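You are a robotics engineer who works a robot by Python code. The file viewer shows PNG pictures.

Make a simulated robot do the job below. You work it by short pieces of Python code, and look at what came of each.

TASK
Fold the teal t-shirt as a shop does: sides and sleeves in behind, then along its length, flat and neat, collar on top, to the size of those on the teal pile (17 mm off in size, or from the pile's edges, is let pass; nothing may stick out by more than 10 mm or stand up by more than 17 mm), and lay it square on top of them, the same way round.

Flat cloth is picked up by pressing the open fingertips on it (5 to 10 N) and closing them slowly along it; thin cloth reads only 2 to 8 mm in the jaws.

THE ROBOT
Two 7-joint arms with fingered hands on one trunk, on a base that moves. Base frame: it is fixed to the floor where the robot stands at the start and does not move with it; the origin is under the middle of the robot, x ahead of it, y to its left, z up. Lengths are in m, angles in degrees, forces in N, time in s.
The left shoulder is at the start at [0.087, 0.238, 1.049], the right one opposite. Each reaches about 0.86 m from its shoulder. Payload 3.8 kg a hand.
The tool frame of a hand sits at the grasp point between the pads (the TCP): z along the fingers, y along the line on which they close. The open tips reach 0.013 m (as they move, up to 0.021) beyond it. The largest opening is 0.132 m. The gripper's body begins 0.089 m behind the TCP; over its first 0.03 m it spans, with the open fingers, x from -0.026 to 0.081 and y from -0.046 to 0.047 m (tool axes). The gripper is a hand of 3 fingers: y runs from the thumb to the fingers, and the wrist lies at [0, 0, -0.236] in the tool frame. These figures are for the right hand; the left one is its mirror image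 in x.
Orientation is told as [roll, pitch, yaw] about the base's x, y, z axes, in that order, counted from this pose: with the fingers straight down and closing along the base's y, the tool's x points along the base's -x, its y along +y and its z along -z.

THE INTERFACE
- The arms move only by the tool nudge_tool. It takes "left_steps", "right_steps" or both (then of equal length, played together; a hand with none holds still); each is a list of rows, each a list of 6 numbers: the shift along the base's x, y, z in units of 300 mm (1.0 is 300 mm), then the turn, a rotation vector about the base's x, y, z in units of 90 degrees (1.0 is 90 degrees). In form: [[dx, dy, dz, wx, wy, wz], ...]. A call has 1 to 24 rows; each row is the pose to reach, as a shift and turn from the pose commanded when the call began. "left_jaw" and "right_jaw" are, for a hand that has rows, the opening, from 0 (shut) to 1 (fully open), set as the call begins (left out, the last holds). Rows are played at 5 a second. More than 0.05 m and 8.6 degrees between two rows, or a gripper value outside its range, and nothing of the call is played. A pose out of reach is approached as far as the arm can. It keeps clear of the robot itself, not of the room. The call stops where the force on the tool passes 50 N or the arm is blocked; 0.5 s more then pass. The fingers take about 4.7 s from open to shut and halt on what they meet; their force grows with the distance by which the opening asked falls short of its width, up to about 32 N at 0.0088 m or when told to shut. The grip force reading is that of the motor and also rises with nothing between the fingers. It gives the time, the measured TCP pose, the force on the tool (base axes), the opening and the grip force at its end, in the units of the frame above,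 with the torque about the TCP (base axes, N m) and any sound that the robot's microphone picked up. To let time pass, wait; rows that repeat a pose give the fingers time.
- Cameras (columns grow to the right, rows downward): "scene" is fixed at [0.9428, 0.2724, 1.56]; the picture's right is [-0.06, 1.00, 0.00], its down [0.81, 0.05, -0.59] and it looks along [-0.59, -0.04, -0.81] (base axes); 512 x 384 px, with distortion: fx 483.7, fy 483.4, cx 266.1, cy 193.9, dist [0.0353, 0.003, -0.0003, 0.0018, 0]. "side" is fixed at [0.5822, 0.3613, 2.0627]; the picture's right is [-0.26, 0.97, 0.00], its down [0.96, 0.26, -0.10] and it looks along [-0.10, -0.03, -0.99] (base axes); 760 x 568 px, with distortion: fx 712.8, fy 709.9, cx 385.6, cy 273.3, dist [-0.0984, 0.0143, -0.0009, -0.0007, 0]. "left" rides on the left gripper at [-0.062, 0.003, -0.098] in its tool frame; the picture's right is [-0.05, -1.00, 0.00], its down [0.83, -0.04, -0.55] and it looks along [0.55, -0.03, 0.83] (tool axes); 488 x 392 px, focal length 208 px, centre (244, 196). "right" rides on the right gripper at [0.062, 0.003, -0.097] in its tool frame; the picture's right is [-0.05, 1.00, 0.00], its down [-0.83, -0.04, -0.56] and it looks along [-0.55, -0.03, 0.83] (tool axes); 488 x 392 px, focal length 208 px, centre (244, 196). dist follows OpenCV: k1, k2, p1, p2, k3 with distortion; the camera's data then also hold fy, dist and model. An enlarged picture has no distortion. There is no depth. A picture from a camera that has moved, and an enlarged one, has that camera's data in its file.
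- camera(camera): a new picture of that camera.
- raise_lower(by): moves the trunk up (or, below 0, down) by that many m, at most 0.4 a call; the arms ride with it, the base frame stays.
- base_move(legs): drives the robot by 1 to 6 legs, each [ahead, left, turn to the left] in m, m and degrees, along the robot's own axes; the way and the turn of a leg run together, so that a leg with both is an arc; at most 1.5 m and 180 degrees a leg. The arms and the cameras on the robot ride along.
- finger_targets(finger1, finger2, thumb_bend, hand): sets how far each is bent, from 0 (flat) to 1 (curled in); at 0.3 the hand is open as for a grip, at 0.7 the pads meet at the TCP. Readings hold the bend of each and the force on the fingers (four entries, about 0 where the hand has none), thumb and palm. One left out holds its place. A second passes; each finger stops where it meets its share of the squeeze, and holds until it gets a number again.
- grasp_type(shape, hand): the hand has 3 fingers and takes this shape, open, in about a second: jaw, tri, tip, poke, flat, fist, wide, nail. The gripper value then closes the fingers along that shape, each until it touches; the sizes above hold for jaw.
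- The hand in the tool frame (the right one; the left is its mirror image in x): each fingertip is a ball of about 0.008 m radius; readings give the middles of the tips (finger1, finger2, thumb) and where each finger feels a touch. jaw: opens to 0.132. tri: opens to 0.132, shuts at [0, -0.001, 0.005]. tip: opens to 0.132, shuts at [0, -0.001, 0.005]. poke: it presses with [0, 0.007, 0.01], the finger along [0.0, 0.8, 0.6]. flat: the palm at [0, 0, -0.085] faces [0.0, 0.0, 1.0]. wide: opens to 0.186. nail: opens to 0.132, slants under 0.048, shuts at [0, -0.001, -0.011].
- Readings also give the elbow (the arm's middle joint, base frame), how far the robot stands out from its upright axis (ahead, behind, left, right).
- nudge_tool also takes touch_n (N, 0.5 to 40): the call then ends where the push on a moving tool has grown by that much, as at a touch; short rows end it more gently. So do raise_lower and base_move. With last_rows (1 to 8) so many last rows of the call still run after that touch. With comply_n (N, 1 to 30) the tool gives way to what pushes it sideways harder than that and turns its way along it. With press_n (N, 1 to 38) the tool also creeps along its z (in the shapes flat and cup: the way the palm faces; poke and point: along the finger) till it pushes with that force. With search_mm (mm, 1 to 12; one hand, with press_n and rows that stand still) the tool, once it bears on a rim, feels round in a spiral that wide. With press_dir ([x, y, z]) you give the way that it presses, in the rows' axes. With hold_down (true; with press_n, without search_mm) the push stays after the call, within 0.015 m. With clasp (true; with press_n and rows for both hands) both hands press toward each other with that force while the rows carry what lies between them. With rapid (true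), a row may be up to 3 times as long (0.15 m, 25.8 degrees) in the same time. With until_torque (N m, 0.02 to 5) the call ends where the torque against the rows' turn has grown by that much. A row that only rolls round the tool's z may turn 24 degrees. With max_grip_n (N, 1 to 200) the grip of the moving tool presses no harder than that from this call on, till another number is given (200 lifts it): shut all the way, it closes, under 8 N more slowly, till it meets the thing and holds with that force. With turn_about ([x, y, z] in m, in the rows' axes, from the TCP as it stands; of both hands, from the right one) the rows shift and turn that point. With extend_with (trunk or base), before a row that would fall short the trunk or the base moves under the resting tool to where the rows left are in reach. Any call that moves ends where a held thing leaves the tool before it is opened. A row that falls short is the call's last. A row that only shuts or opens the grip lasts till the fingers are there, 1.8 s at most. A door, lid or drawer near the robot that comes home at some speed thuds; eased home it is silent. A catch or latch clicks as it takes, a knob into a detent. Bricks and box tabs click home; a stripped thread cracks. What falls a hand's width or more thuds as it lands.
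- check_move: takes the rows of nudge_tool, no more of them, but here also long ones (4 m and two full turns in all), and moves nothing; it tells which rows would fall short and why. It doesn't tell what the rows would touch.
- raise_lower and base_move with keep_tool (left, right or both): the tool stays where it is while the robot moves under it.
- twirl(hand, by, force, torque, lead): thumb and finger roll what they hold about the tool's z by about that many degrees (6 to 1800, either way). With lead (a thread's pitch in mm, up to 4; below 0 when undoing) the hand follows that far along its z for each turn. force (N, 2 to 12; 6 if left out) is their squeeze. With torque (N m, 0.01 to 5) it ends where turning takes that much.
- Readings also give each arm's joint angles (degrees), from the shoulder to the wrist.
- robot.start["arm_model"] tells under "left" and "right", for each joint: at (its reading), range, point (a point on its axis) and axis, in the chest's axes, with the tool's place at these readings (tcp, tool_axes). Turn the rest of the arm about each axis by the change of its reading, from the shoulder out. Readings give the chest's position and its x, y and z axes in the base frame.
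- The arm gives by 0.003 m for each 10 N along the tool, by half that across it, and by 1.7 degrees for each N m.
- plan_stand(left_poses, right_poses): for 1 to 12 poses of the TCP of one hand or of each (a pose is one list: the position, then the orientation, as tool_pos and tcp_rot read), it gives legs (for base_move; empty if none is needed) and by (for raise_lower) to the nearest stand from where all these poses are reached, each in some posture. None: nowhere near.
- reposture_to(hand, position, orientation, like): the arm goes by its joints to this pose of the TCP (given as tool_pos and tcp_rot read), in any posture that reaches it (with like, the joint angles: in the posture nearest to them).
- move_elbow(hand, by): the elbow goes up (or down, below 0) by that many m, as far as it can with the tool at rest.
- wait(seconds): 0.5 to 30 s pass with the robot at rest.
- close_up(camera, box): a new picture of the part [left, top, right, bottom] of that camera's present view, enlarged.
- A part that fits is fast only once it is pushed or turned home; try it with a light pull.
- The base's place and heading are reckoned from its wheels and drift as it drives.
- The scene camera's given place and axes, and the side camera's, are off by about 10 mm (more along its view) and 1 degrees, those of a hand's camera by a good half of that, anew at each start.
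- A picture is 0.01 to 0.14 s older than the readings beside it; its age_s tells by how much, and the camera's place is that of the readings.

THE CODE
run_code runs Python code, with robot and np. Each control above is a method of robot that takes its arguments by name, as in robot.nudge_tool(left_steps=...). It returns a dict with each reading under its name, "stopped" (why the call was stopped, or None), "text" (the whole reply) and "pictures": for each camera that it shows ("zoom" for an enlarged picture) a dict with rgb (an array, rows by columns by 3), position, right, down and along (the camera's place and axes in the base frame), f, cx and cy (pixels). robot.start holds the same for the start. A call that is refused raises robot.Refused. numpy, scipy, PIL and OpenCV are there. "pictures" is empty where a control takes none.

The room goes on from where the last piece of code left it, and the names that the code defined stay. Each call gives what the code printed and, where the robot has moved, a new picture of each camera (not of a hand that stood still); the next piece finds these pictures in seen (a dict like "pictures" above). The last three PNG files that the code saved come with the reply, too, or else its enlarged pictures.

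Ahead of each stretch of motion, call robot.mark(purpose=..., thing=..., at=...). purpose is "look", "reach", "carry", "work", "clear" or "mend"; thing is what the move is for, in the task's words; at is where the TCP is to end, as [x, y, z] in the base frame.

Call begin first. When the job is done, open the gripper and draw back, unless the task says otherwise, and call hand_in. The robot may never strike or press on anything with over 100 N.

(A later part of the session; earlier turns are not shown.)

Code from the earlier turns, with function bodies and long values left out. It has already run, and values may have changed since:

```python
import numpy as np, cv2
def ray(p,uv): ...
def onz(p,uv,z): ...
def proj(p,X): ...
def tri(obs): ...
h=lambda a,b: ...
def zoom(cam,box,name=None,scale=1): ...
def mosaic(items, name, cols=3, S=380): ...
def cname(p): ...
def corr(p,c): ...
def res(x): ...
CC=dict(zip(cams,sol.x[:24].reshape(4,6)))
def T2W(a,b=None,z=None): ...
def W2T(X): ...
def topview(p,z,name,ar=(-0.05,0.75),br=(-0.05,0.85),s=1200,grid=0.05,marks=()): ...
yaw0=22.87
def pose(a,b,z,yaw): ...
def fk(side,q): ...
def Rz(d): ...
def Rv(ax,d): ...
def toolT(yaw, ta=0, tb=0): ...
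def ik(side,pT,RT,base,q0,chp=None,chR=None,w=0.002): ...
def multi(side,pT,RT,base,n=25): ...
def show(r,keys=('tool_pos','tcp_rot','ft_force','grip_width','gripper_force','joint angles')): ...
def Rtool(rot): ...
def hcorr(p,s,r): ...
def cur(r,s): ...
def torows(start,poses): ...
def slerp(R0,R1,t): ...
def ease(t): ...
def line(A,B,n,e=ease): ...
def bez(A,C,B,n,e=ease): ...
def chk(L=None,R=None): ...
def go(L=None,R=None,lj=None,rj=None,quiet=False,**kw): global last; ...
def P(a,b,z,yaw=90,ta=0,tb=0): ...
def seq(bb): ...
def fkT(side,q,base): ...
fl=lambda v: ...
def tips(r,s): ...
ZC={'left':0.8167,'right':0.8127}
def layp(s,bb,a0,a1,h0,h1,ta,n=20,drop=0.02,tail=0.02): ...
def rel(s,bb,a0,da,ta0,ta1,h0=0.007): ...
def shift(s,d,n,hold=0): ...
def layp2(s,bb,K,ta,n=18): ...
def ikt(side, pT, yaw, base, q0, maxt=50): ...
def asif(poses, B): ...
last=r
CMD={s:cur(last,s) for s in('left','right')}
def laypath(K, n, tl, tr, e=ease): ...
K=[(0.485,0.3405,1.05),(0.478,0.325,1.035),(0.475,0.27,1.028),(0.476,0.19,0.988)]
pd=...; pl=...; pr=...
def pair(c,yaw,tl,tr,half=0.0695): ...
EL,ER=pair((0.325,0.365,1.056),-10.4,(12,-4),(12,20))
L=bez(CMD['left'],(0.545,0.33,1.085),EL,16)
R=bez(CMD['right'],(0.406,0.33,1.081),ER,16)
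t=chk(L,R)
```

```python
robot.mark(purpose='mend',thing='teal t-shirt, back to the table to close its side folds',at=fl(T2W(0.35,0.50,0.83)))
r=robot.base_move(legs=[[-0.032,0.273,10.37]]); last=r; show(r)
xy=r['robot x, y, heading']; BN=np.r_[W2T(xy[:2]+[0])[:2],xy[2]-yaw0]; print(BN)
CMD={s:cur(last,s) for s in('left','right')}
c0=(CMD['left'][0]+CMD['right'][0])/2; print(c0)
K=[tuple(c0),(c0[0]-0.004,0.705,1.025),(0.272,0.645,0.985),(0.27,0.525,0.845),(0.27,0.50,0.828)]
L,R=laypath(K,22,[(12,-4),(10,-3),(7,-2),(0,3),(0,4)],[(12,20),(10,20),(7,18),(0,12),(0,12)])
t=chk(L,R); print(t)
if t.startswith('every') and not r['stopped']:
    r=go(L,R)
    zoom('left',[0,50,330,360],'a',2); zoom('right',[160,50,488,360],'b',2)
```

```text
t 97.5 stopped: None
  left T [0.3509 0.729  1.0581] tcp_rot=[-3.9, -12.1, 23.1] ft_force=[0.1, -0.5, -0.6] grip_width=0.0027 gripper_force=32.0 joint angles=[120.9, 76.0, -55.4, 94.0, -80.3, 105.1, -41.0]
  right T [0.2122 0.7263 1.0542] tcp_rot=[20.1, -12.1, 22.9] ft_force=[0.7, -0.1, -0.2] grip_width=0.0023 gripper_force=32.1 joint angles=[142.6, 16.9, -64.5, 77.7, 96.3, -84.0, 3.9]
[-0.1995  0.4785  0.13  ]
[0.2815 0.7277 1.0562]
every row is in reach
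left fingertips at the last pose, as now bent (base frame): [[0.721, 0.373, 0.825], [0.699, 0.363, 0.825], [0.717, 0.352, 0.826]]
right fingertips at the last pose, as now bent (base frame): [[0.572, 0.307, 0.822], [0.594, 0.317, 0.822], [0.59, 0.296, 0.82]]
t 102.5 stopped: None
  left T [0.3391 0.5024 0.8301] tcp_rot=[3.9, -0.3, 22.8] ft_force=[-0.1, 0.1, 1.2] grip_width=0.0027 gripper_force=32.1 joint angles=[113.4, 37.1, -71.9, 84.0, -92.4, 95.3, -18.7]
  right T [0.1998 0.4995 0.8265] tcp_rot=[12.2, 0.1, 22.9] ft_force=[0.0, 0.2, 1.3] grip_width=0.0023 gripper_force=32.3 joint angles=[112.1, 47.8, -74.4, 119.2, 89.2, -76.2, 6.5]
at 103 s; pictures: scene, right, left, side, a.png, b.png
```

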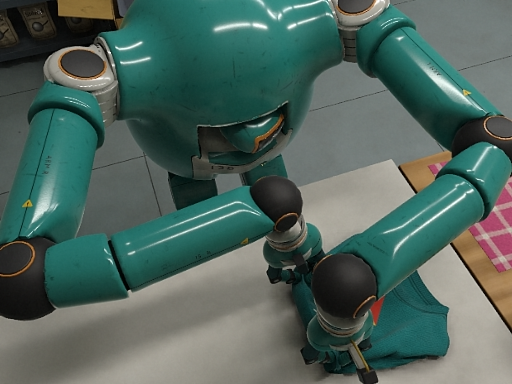

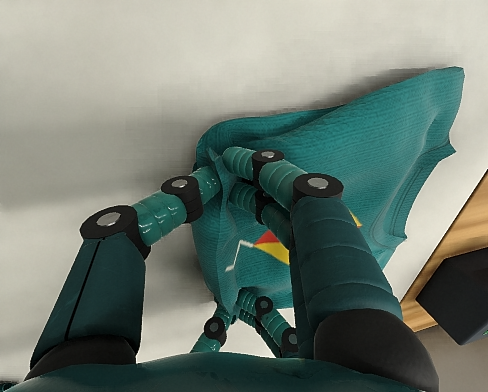

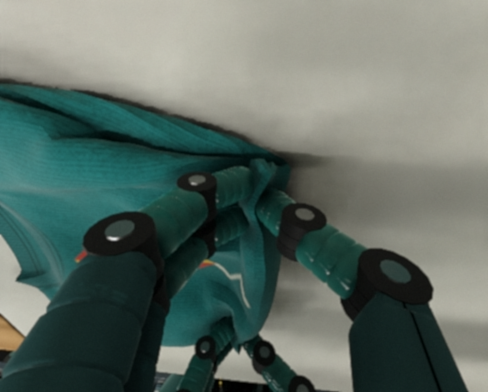

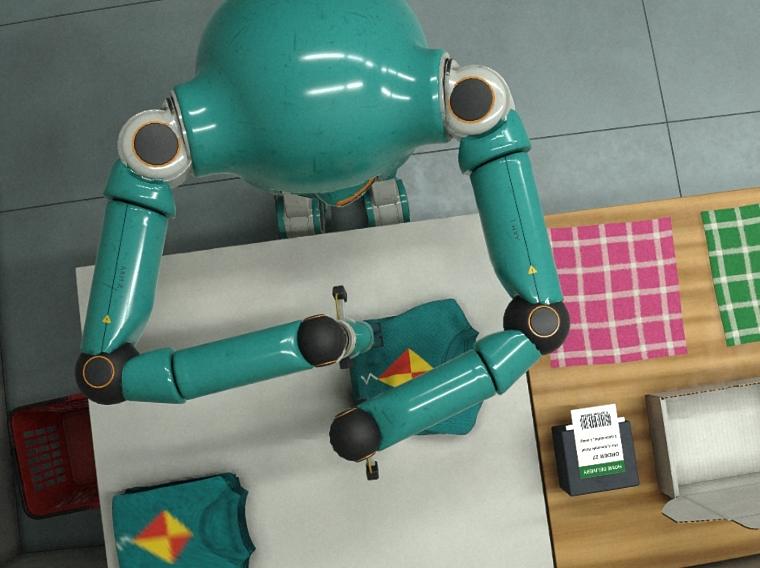

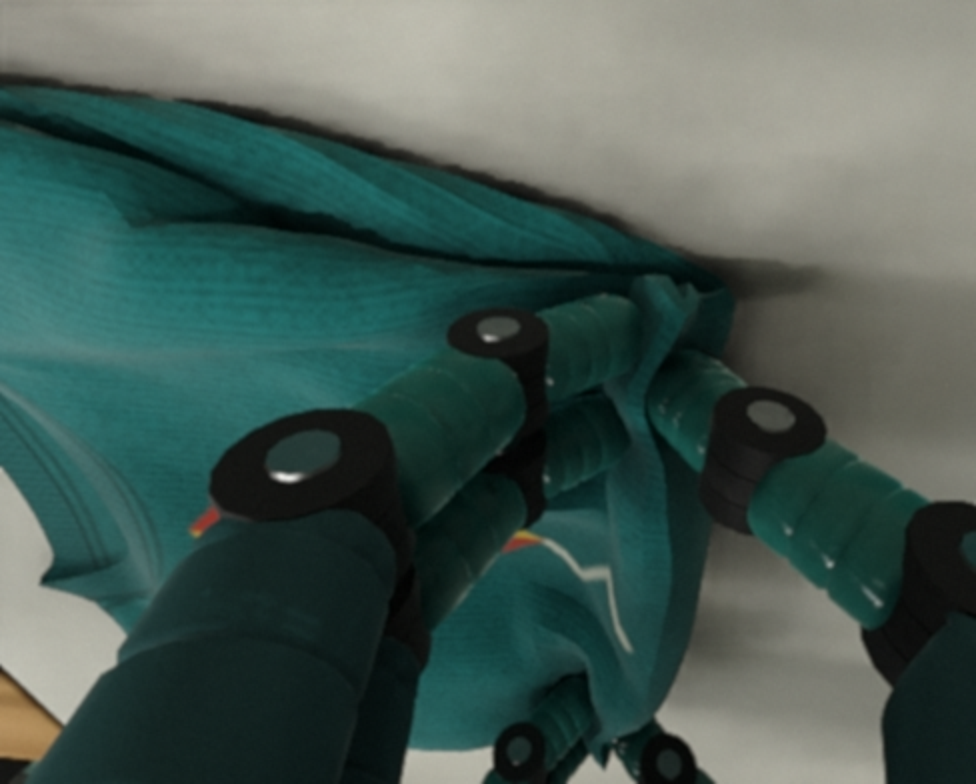

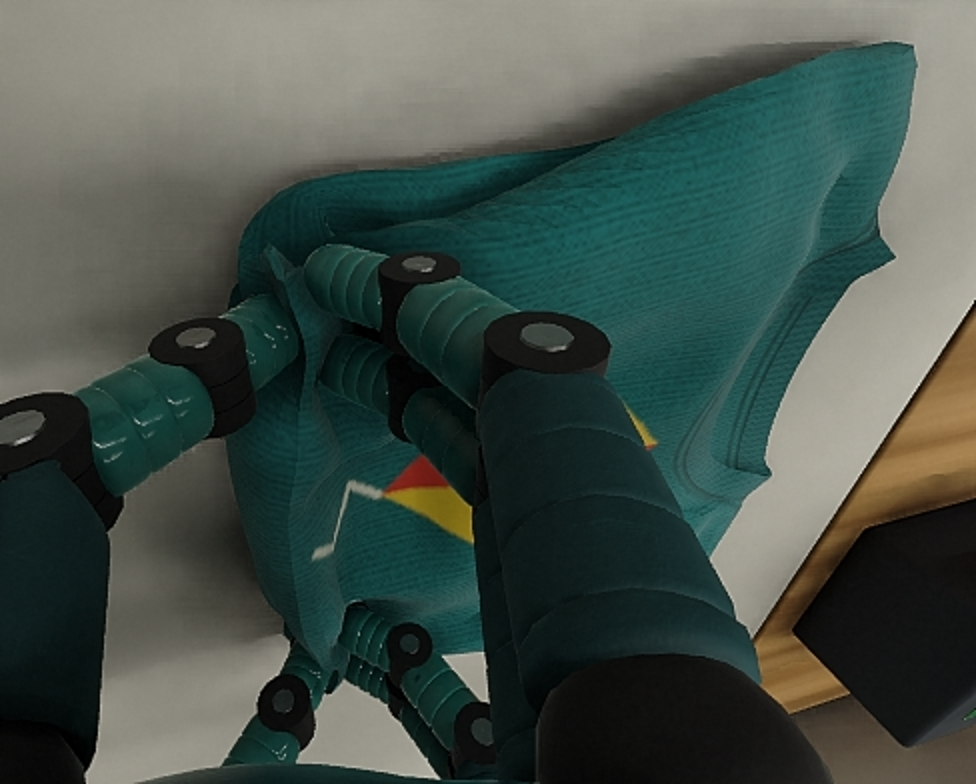

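```python
def relb(s,db,dz,n=8):
    A=CMD[s]; B=(A[0]+np.array([0,db,dz]),A[1]); return [A]+line(A,B,n,e=lambda t:t),B
L,BL=relb('left',-0.016,0.005); R,BR=relb('right',-0.016,0.005)
L+=bez(BL,(0.345,0.48,0.94),P(0.37,0.70,0.95,0,0,0),14); R+=bez(BR,(0.19,0.48,0.94),P(0.17,0.62,0.95,0,0,8),14)
t=chk(L,R); print(t)
if t.startswith('every'):
    robot.mark(purpose='mend',thing='teal t-shirt, let go and reach for its collar',at=fl(T2W(*L[-1][0])))
    r=go(L,R,lj=0.25,rj=0.25)
    zoom('scene',[270,210,480,384],'a',2)
    _=topview(corr(zoom('side',[320,270,520,470]),CC['side']),0.815,'top',ar=(0.1,0.45),br=(0.43,0.78),s=2400,grid=0.025)
```

```text
every row is in reach
left fingertips at the last pose, as now bent (base frame): [[0.672, 0.567, 0.945], [0.65, 0.558, 0.945], [0.668, 0.547, 0.947]]
right fingertips at the last pose, as now bent (base frame): [[0.497, 0.407, 0.945], [0.519, 0.417, 0.946], [0.515, 0.394, 0.945]]
t 108.2 stopped: None
  left T [0.3701 0.7012 0.9501] tcp_rot=[-0.1, -0.2, 22.6] ft_force=[0.0, 0.1, -0.2] grip_width=0.0331 gripper_force=0.1 joint angles=[116.7, 66.2, -66.1, 86.8, -81.2, 101.9, -41.7]
  right T [0.1698 0.6205 0.9502] tcp_rot=[7.9, -0.1, 22.8] ft_force=[0.3, -0.1, 0.1] grip_width=0.0327 gripper_force=0.0 joint angles=[132.4, 26.8, -69.6, 98.3, 103.7, -87.1, 12.2]
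at 108 s; pictures: scene, right, left, side, a.png, top.png
```

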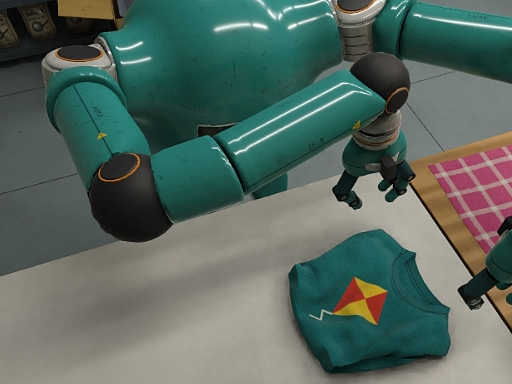

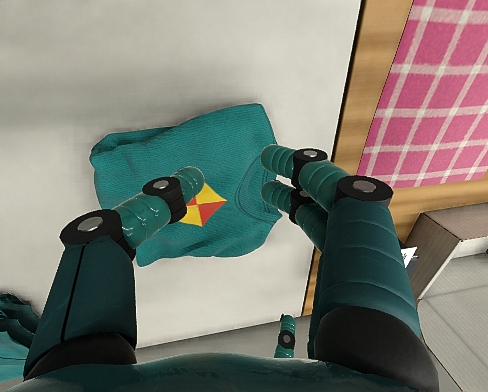

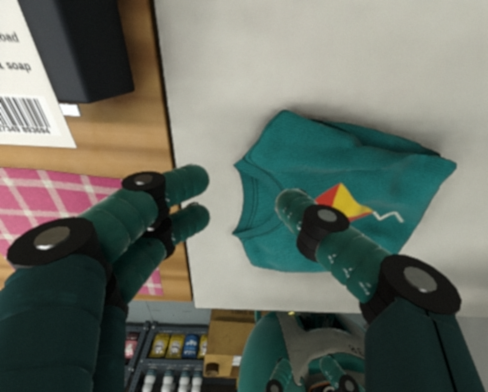

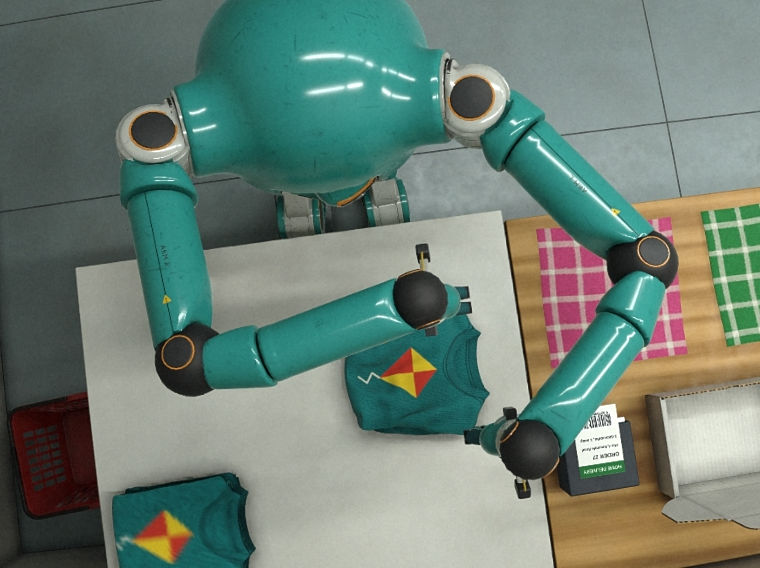

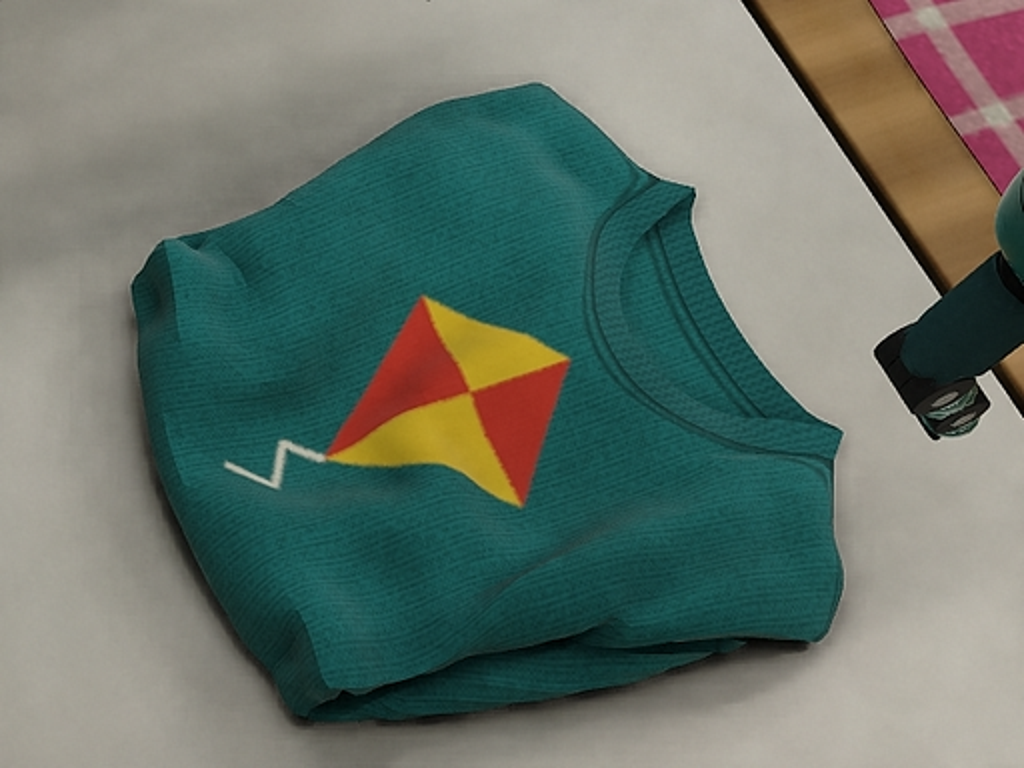

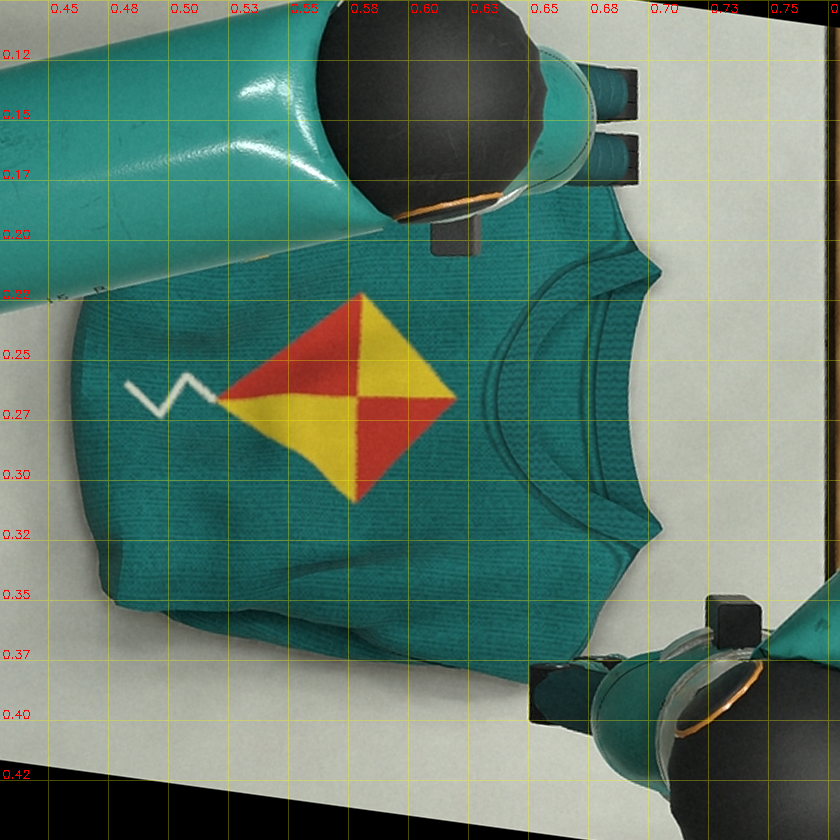

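```python
pl=hcorr(zoom('left',[225,90,465,230],'a',2),'left',last)
pr=hcorr(zoom('right',[80,85,290,200],'b',2),'right',last)
ps=corr(zoom('scene',[370,310,460,384],'c',2),CC['scene'])
```

```text
at 108 s; pictures: a.png, b.png, c.png
```

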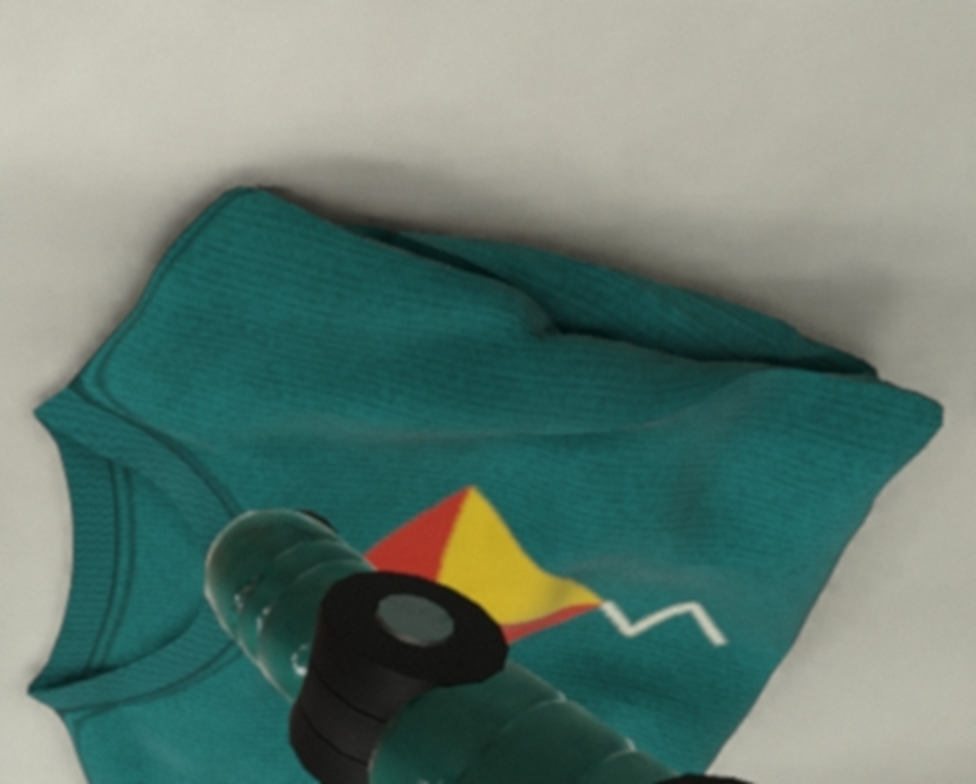

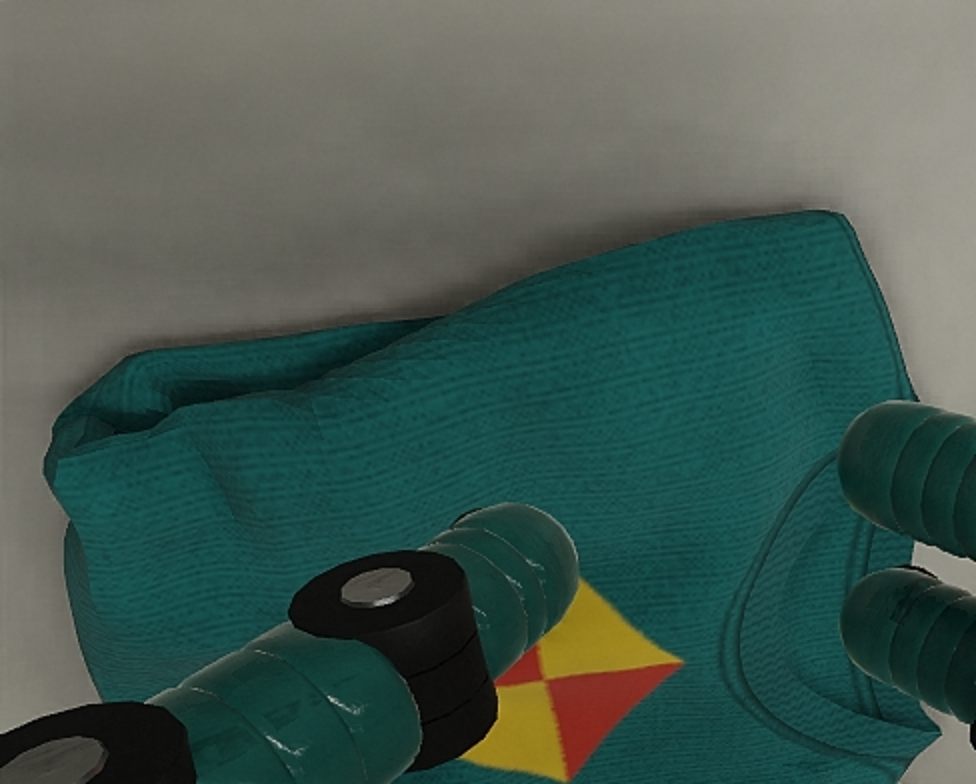

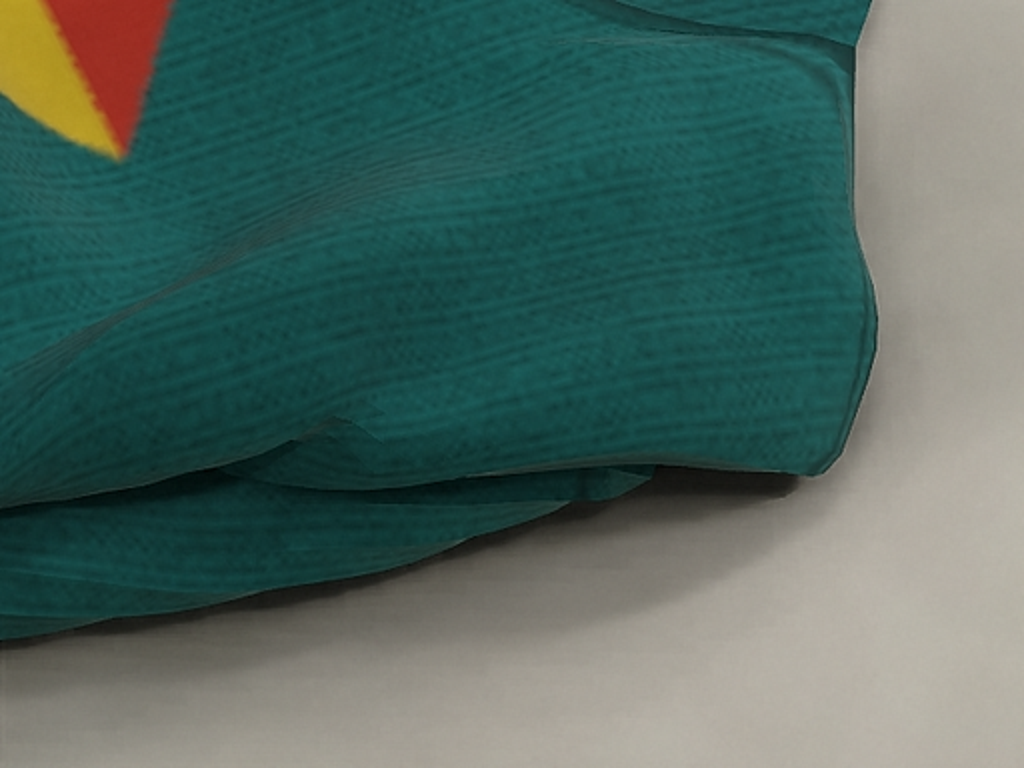

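```python
print('hem corner',W2T(onz(ps,h(655,470),0.808)),'far shoulder (scene)',W2T(onz(ps,h(820,474),0.812)))
print('far shoulder (left)',W2T(onz(pl,[h(235,187),h(160,260),h(35,412),h(28,690)],0.812)))
print('near shoulder (right)',W2T(onz(pr,[h(843,214),h(890,330),h(940,733),h(440,318),h(135,353)],0.810)))
print('kite heights',W2T(tri([(pl,h(472,486)),(pr,h(568,781))])[0]))
_=topview(corr(seen['scene'] if 'scene' in seen else zoom('scene',[0,0,512,384]),CC['scene']),0.812,'top',ar=(0.1,0.45),br=(0.43,0.78),s=2400,grid=0.025)
```

```text
hem corner [[0.3775 0.6331 0.808 ]] far shoulder (scene) [[0.3872 0.654  0.812 ]]
far shoulder (left) [[0.3907 0.66   0.812 ]
 [0.3722 0.6766 0.812 ]
 [0.3278 0.7077 0.812 ]
 [0.2201 0.7075 0.812 ]]
near shoulder (right) [[0.152  0.6702 0.81  ]
 [0.1815 0.6826 0.81  ]
 [0.3218 0.7028 0.81  ]
 [0.1673 0.5694 0.81  ]
 [0.1685 0.498  0.81  ]]
kite heights [0.313  0.5771 0.8165]
at 108 s; pictures: top.png
```

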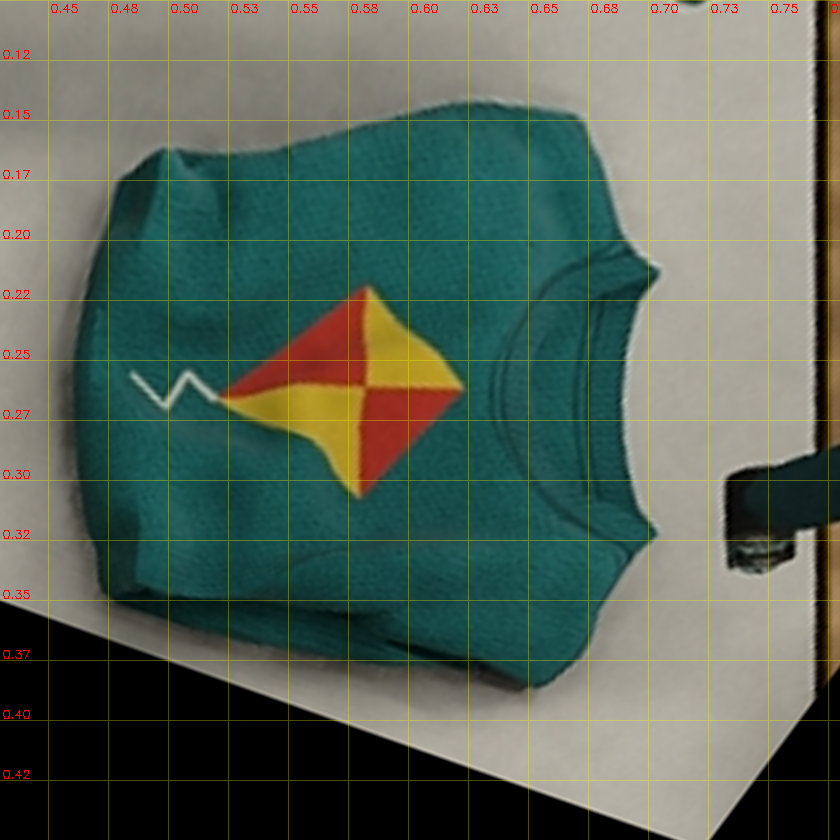

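```python
CMD={s:cur(last,s) for s in('left','right')}
Lp=[P(0.351,0.671,0.85,68),P(0.351,0.671,0.82,68),P(0.336,0.677,0.82,68),P(0.336,0.61,0.92,72,0,0),P(0.33,0.48,1.01,75,8,0),P(0.315,0.36,0.93,75,8,-5),P(0.305,0.275,0.835,75,5,-8)]
Rp=[P(0.188,0.674,0.85,-68),P(0.188,0.674,0.815,-68),P(0.203,0.680,0.815,-68),P(0.203,0.613,0.92,-72,2,10),P(0.197,0.483,1.01,-75,8,25),P(0.182,0.363,0.93,-75,8,30),P(0.172,0.278,0.835,-75,5,30)]
print(chk(Lp,Rp))
```

```text
every row is in reach
left fingertips at the last pose, as now bent (base frame): [[0.743, 0.149, 0.826], [0.746, 0.126, 0.828], [0.794, 0.145, 0.834]]
right fingertips at the last pose, as now bent (base frame): [[0.656, 0.118, 0.841], [0.671, 0.102, 0.83], [0.623, 0.08, 0.826]]
at 108 s; pictures: scene, side
```

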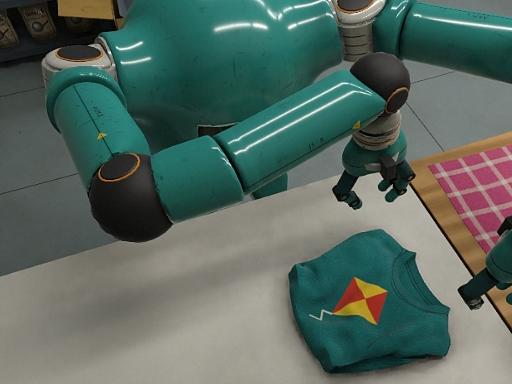

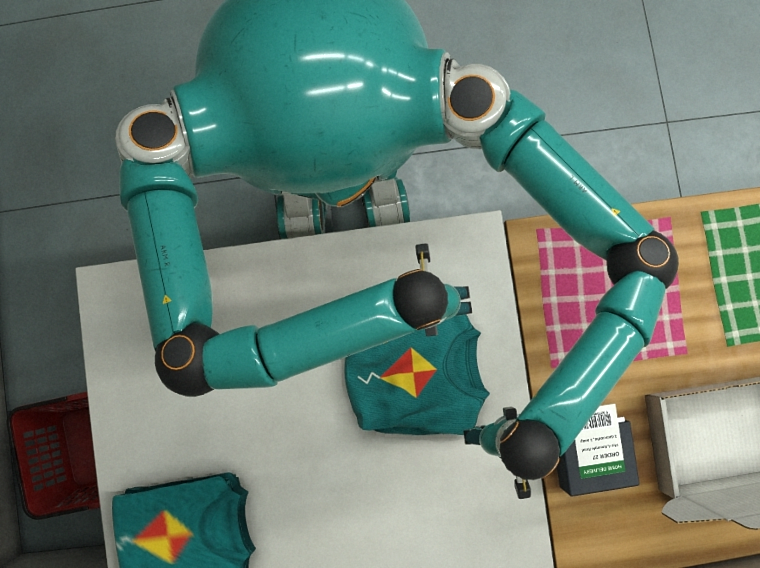

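```python
L=bez(CMD['left'],(0.353,0.673,0.91),P(0.351,0.671,0.845,68),12); R=bez(CMD['right'],(0.186,0.672,0.92),P(0.188,0.674,0.842,-68),12)
t=chk(L,R); print(t)
if t.startswith('every'):
    robot.mark(purpose='mend',thing='teal t-shirt, take its shoulders to open it face down',at=fl(T2W(*L[-1][0])))
    r=go(L,R)
    for s in('left','right'):
        p=hcorr(zoom(s,[0,0,488,392]),s,r)
        _=topview(p,ZC[s]-0.005,'t'+s,ar=(0.12,0.42),br=(0.56,0.76),s=2800,grid=0.025,marks=[W2T(x)[:2] for x in tips(r,s)])
```

```text
every row is in reach
left fingertips at the last pose, as now bent (base frame): [[0.631, 0.536, 0.84], [0.632, 0.512, 0.84], [0.683, 0.525, 0.841]]
right fingertips at the last pose, as now bent (base frame): [[0.514, 0.49, 0.837], [0.531, 0.473, 0.837], [0.487, 0.446, 0.838]]
t 111.1 stopped: None
  left T [0.3512 0.6705 0.8444] tcp_rot=[0.2, 0.2, 91.1] ft_force=[-0.2, -1.5, -1.0] grip_width=0.0331 gripper_force=0.1 joint angles=[109.2, 64.4, -72.0, 95.5, -85.7, 89.8, 34.1]
  right T [0.1879 0.6747 0.8414] tcp_rot=[0.1, 0.0, -45.1] ft_force=[0.9, 0.1, -0.3] grip_width=0.0327 gripper_force=0.1 joint angles=[132.0, 10.5, -84.1, 79.2, 101.8, -81.6, 73.7]
at 111 s; pictures: scene, right, left, side, tleft.png, tright.png
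```

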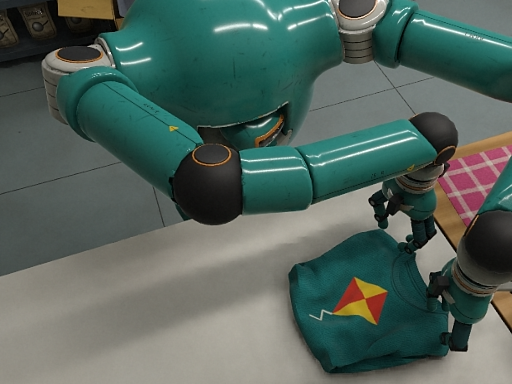

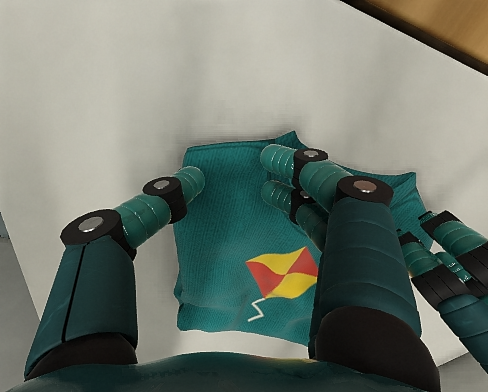

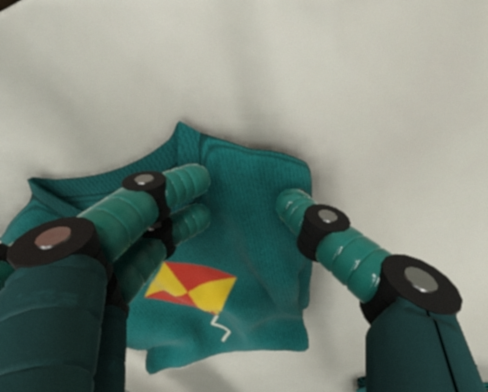

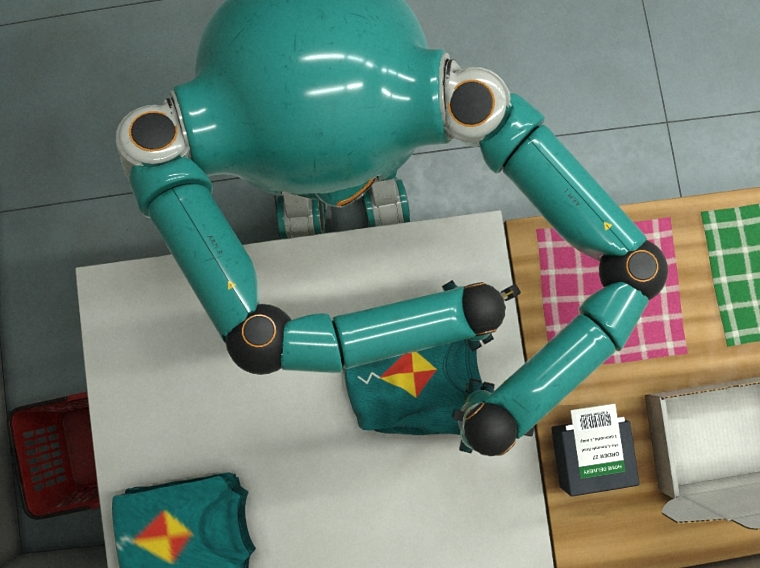

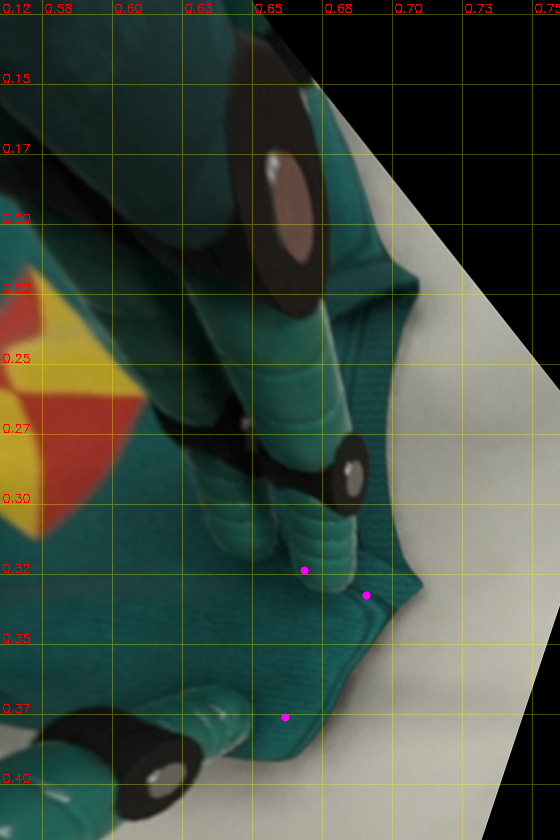

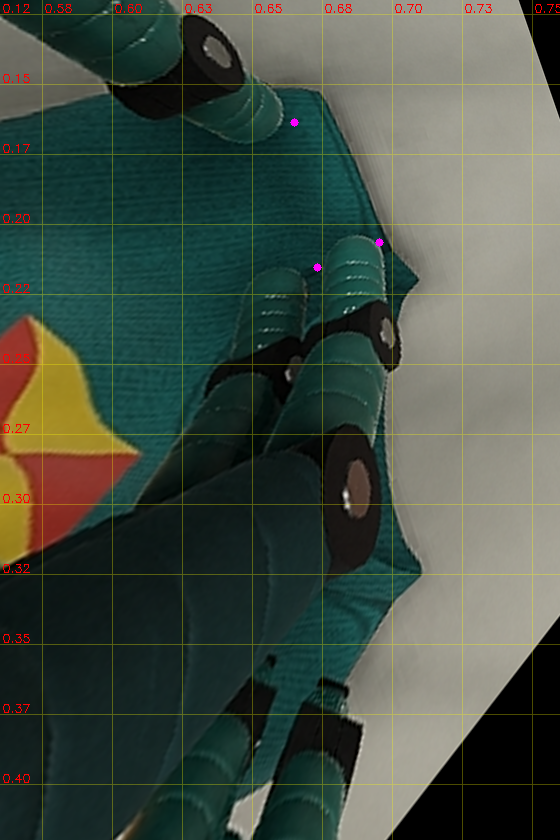

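```python
r=go(line(CMD['left'],P(0.351,0.671,ZC['left']+0.007,68),3),line(CMD['right'],P(0.189,0.673,ZC['right']+0.007,-68),3),quiet=True)
r=go([CMD['left']]*5,[CMD['right']]*5,press_n=7)
r=go(shift('left',(-0.0145,0.006,0),6,3),shift('right',(0.0145,0.006,0),6,3),lj=0,rj=0,press_n=7,max_grip_n=14)
for s in CMD: CMD[s]=(CMD[s][0]-np.array([0,0,0.003]),CMD[s][1])
L=line(CMD['left'],P(0.337,0.648,0.885,71),6); R=line(CMD['right'],P(0.203,0.650,0.881,-71,1,6),6)
r=go(L,R)
zoom('scene',[270,200,490,384],'a',2); zoom('left',[60,70,400,380],'b',2); zoom('right',[100,70,440,380],'c',2);
```

```text
t 113.4 stopped: None
  left T [0.351  0.6701 0.8171] tcp_rot=[-0.2, 0.2, 91.1] ft_force=[-0.1, -0.6, 6.8] grip_width=0.0334 gripper_force=0.0 joint angles=[106.4, 63.9, -72.8, 95.9, -88.2, 86.9, 34.3]
  right T [0.1884 0.6738 0.8125] tcp_rot=[0.0, 0.0, -44.9] ft_force=[1.0, -0.7, 7.0] grip_width=0.0334 gripper_force=0.2 joint angles=[129.1, 9.6, -85.8, 79.1, 99.3, -79.6, 73.7]
t 115.7 stopped: None
  left T [0.3358 0.6755 0.817 ] tcp_rot=[0.0, 0.1, 91.1] ft_force=[-1.6, -1.4, 7.6] grip_width=0.0 gripper_force=13.7 joint angles=[105.8, 66.0, -72.5, 99.8, -88.0, 86.8, 35.9]
  right T [0.2031 0.6794 0.8129] tcp_rot=[0.2, 0.0, -44.9] ft_force=[0.8, -0.4, 7.7] grip_width=0.0 gripper_force=14.1 joint angles=[128.8, 8.5, -85.5, 74.8, 99.2, -80.3, 70.5]
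t 117.5 stopped: None
  left T [0.3373 0.6491 0.8846] tcp_rot=[0.4, 0.2, 93.9] ft_force=[-1.1, -1.7, -0.9] grip_width=0.0 gripper_force=14.0 joint angles=[112.6, 63.3, -69.6, 97.3, -83.0, 94.3, 41.0]
  right T [0.2035 0.6502 0.8813] tcp_rot=[3.0, 5.5, -48.0] ft_force=[1.3, 0.2, -0.3] grip_width=0.0 gripper_force=14.3 joint angles=[131.8, 20.4, -80.4, 88.6, 101.1, -79.3, 77.3]
at 117 s; pictures: scene, right, left, side, a.png, b.png, c.png
```

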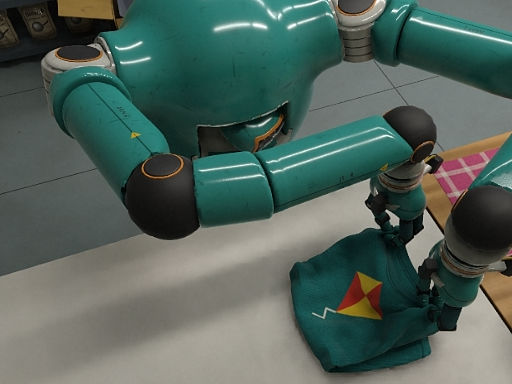

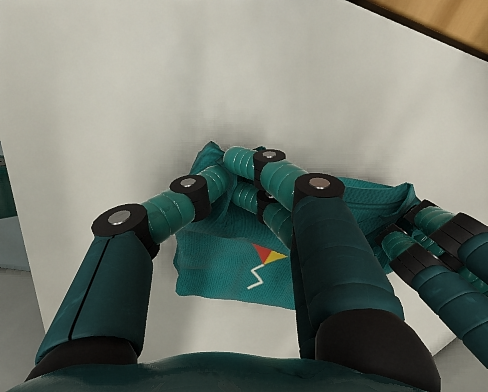

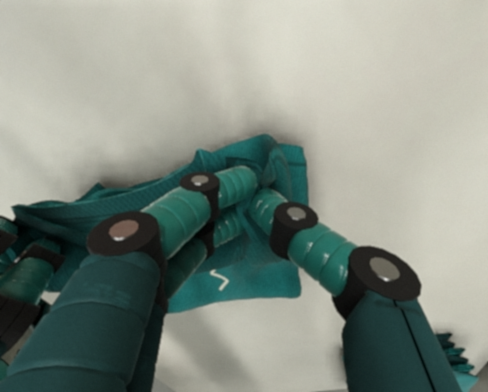

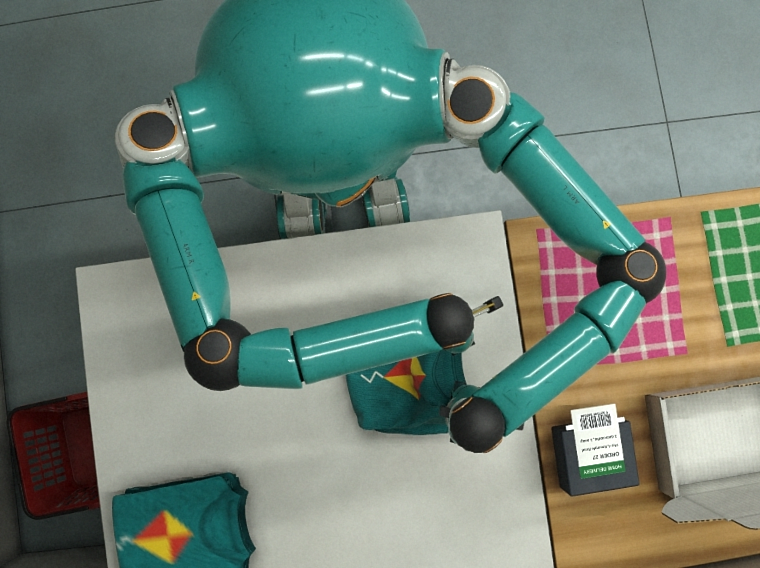

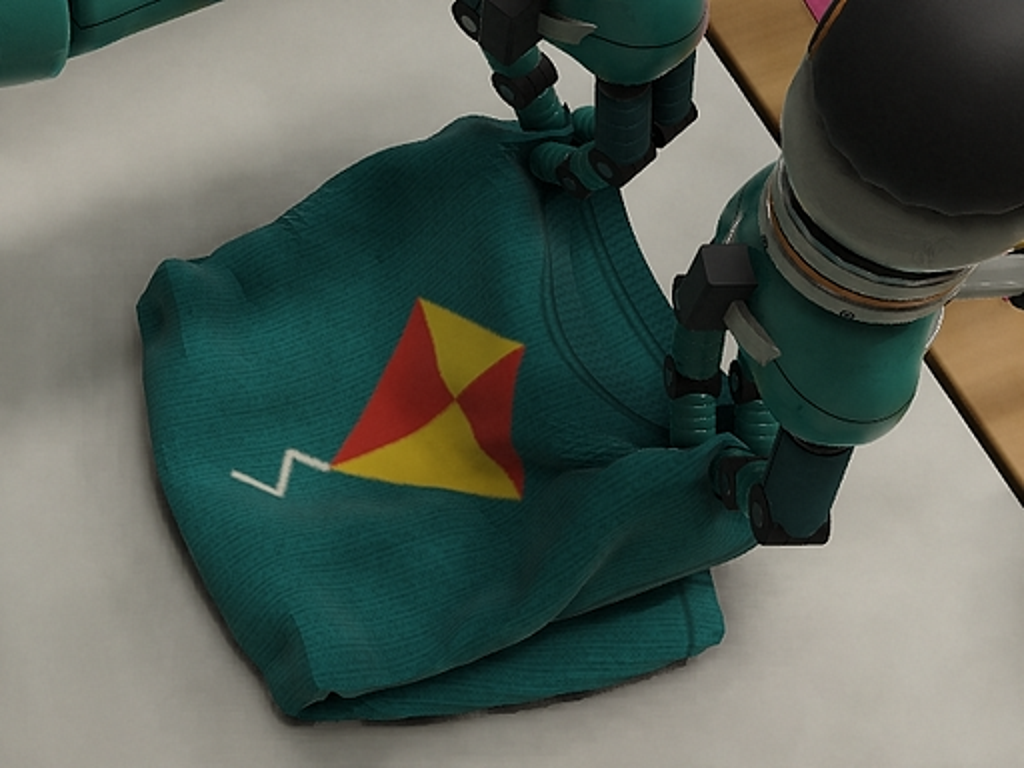

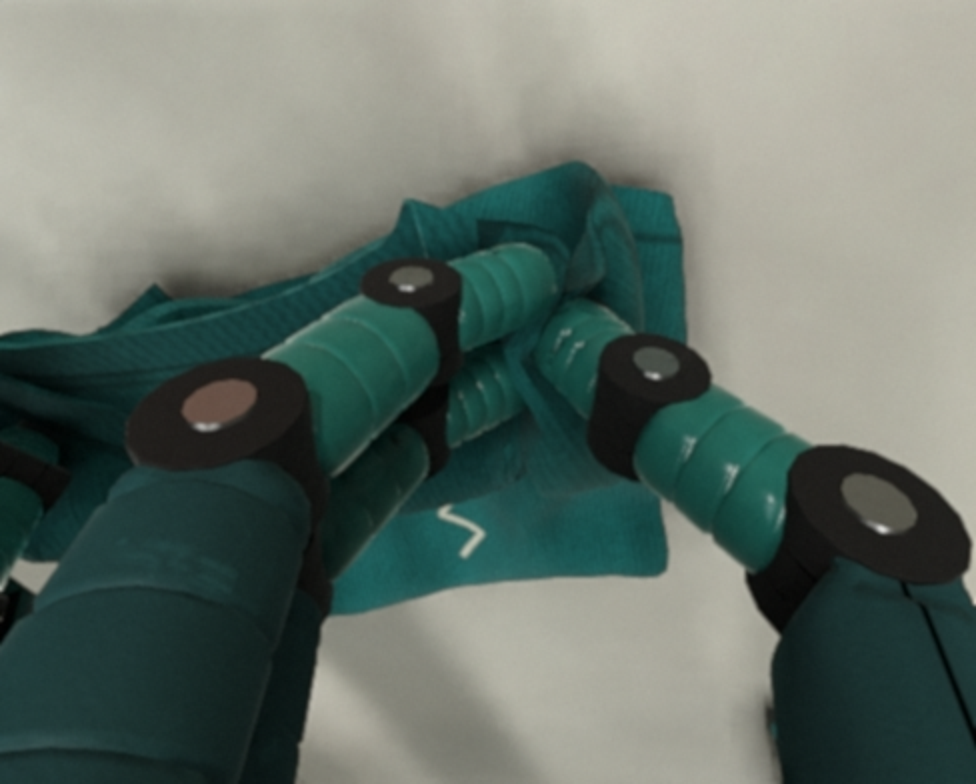

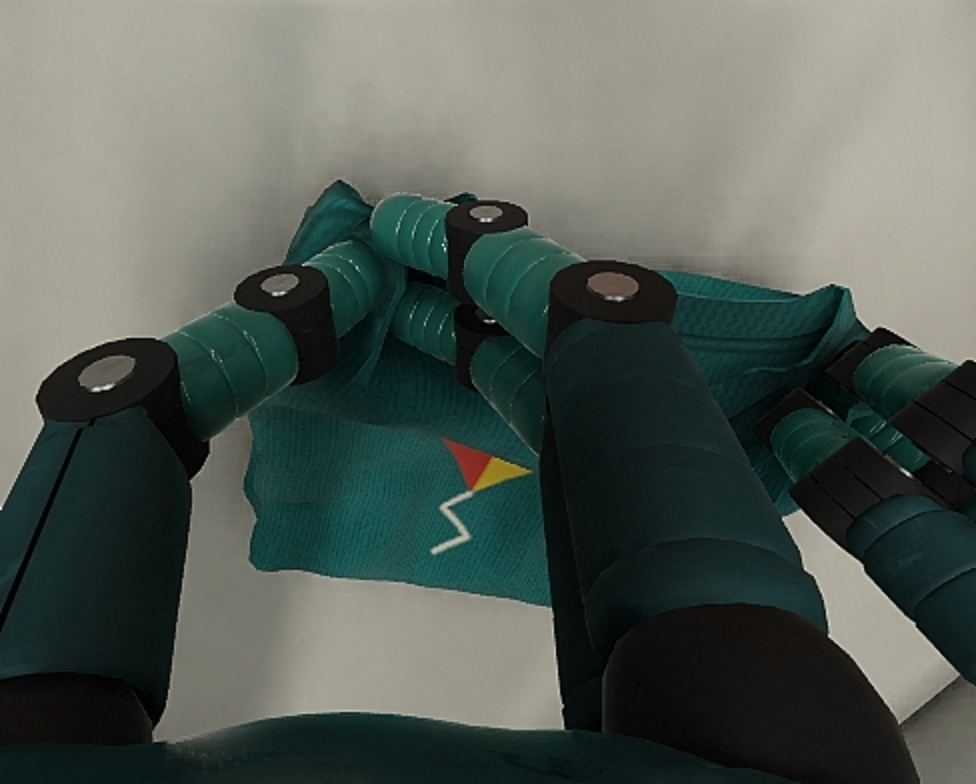

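```python
robot.mark(purpose='mend',thing='teal t-shirt, open it face down',at=fl(T2W(0.305,0.275,0.835)))
L=bez(CMD['left'],(0.337,0.57,0.99),P(0.332,0.465,1.025,75,8,0),14); R=bez(CMD['right'],(0.203,0.572,0.986),P(0.198,0.467,1.021,-75,8,22),14)
t=chk(L,R); print(t)
if t.startswith('every'):
    r=go(L,R)
    zoom('left',[100,0,400,300],'b',2); zoom('right',[130,0,430,300],'c',2); zoom('side',[330,280,480,450],'a')
```

```text
every row is in reach
left fingertips at the last pose, as now bent (base frame): [[0.716, 0.341, 1.018], [0.718, 0.316, 1.018], [0.731, 0.33, 1.021]]
right fingertips at the last pose, as now bent (base frame): [[0.591, 0.29, 1.02], [0.607, 0.274, 1.012], [0.587, 0.273, 1.015]]
t 120.8 stopped: None
  left T [0.3322 0.4666 1.0238] tcp_rot=[-7.5, -2.1, 97.9] ft_force=[-1.2, -1.6, -1.7] grip_width=0.0 gripper_force=13.5 joint angles=[134.1, 37.9, -68.5, 79.7, -81.1, 102.4, 57.9]
  right T [0.198  0.4669 1.0205] tcp_rot=[13.9, 18.9, -48.3] ft_force=[1.8, 0.4, -0.6] grip_width=0.0 gripper_force=13.9 joint angles=[130.2, 65.4, -63.4, 123.2, 110.6, -77.0, 75.3]
at 121 s; pictures: scene, right, left, side, b.png, c.png, a.png
```

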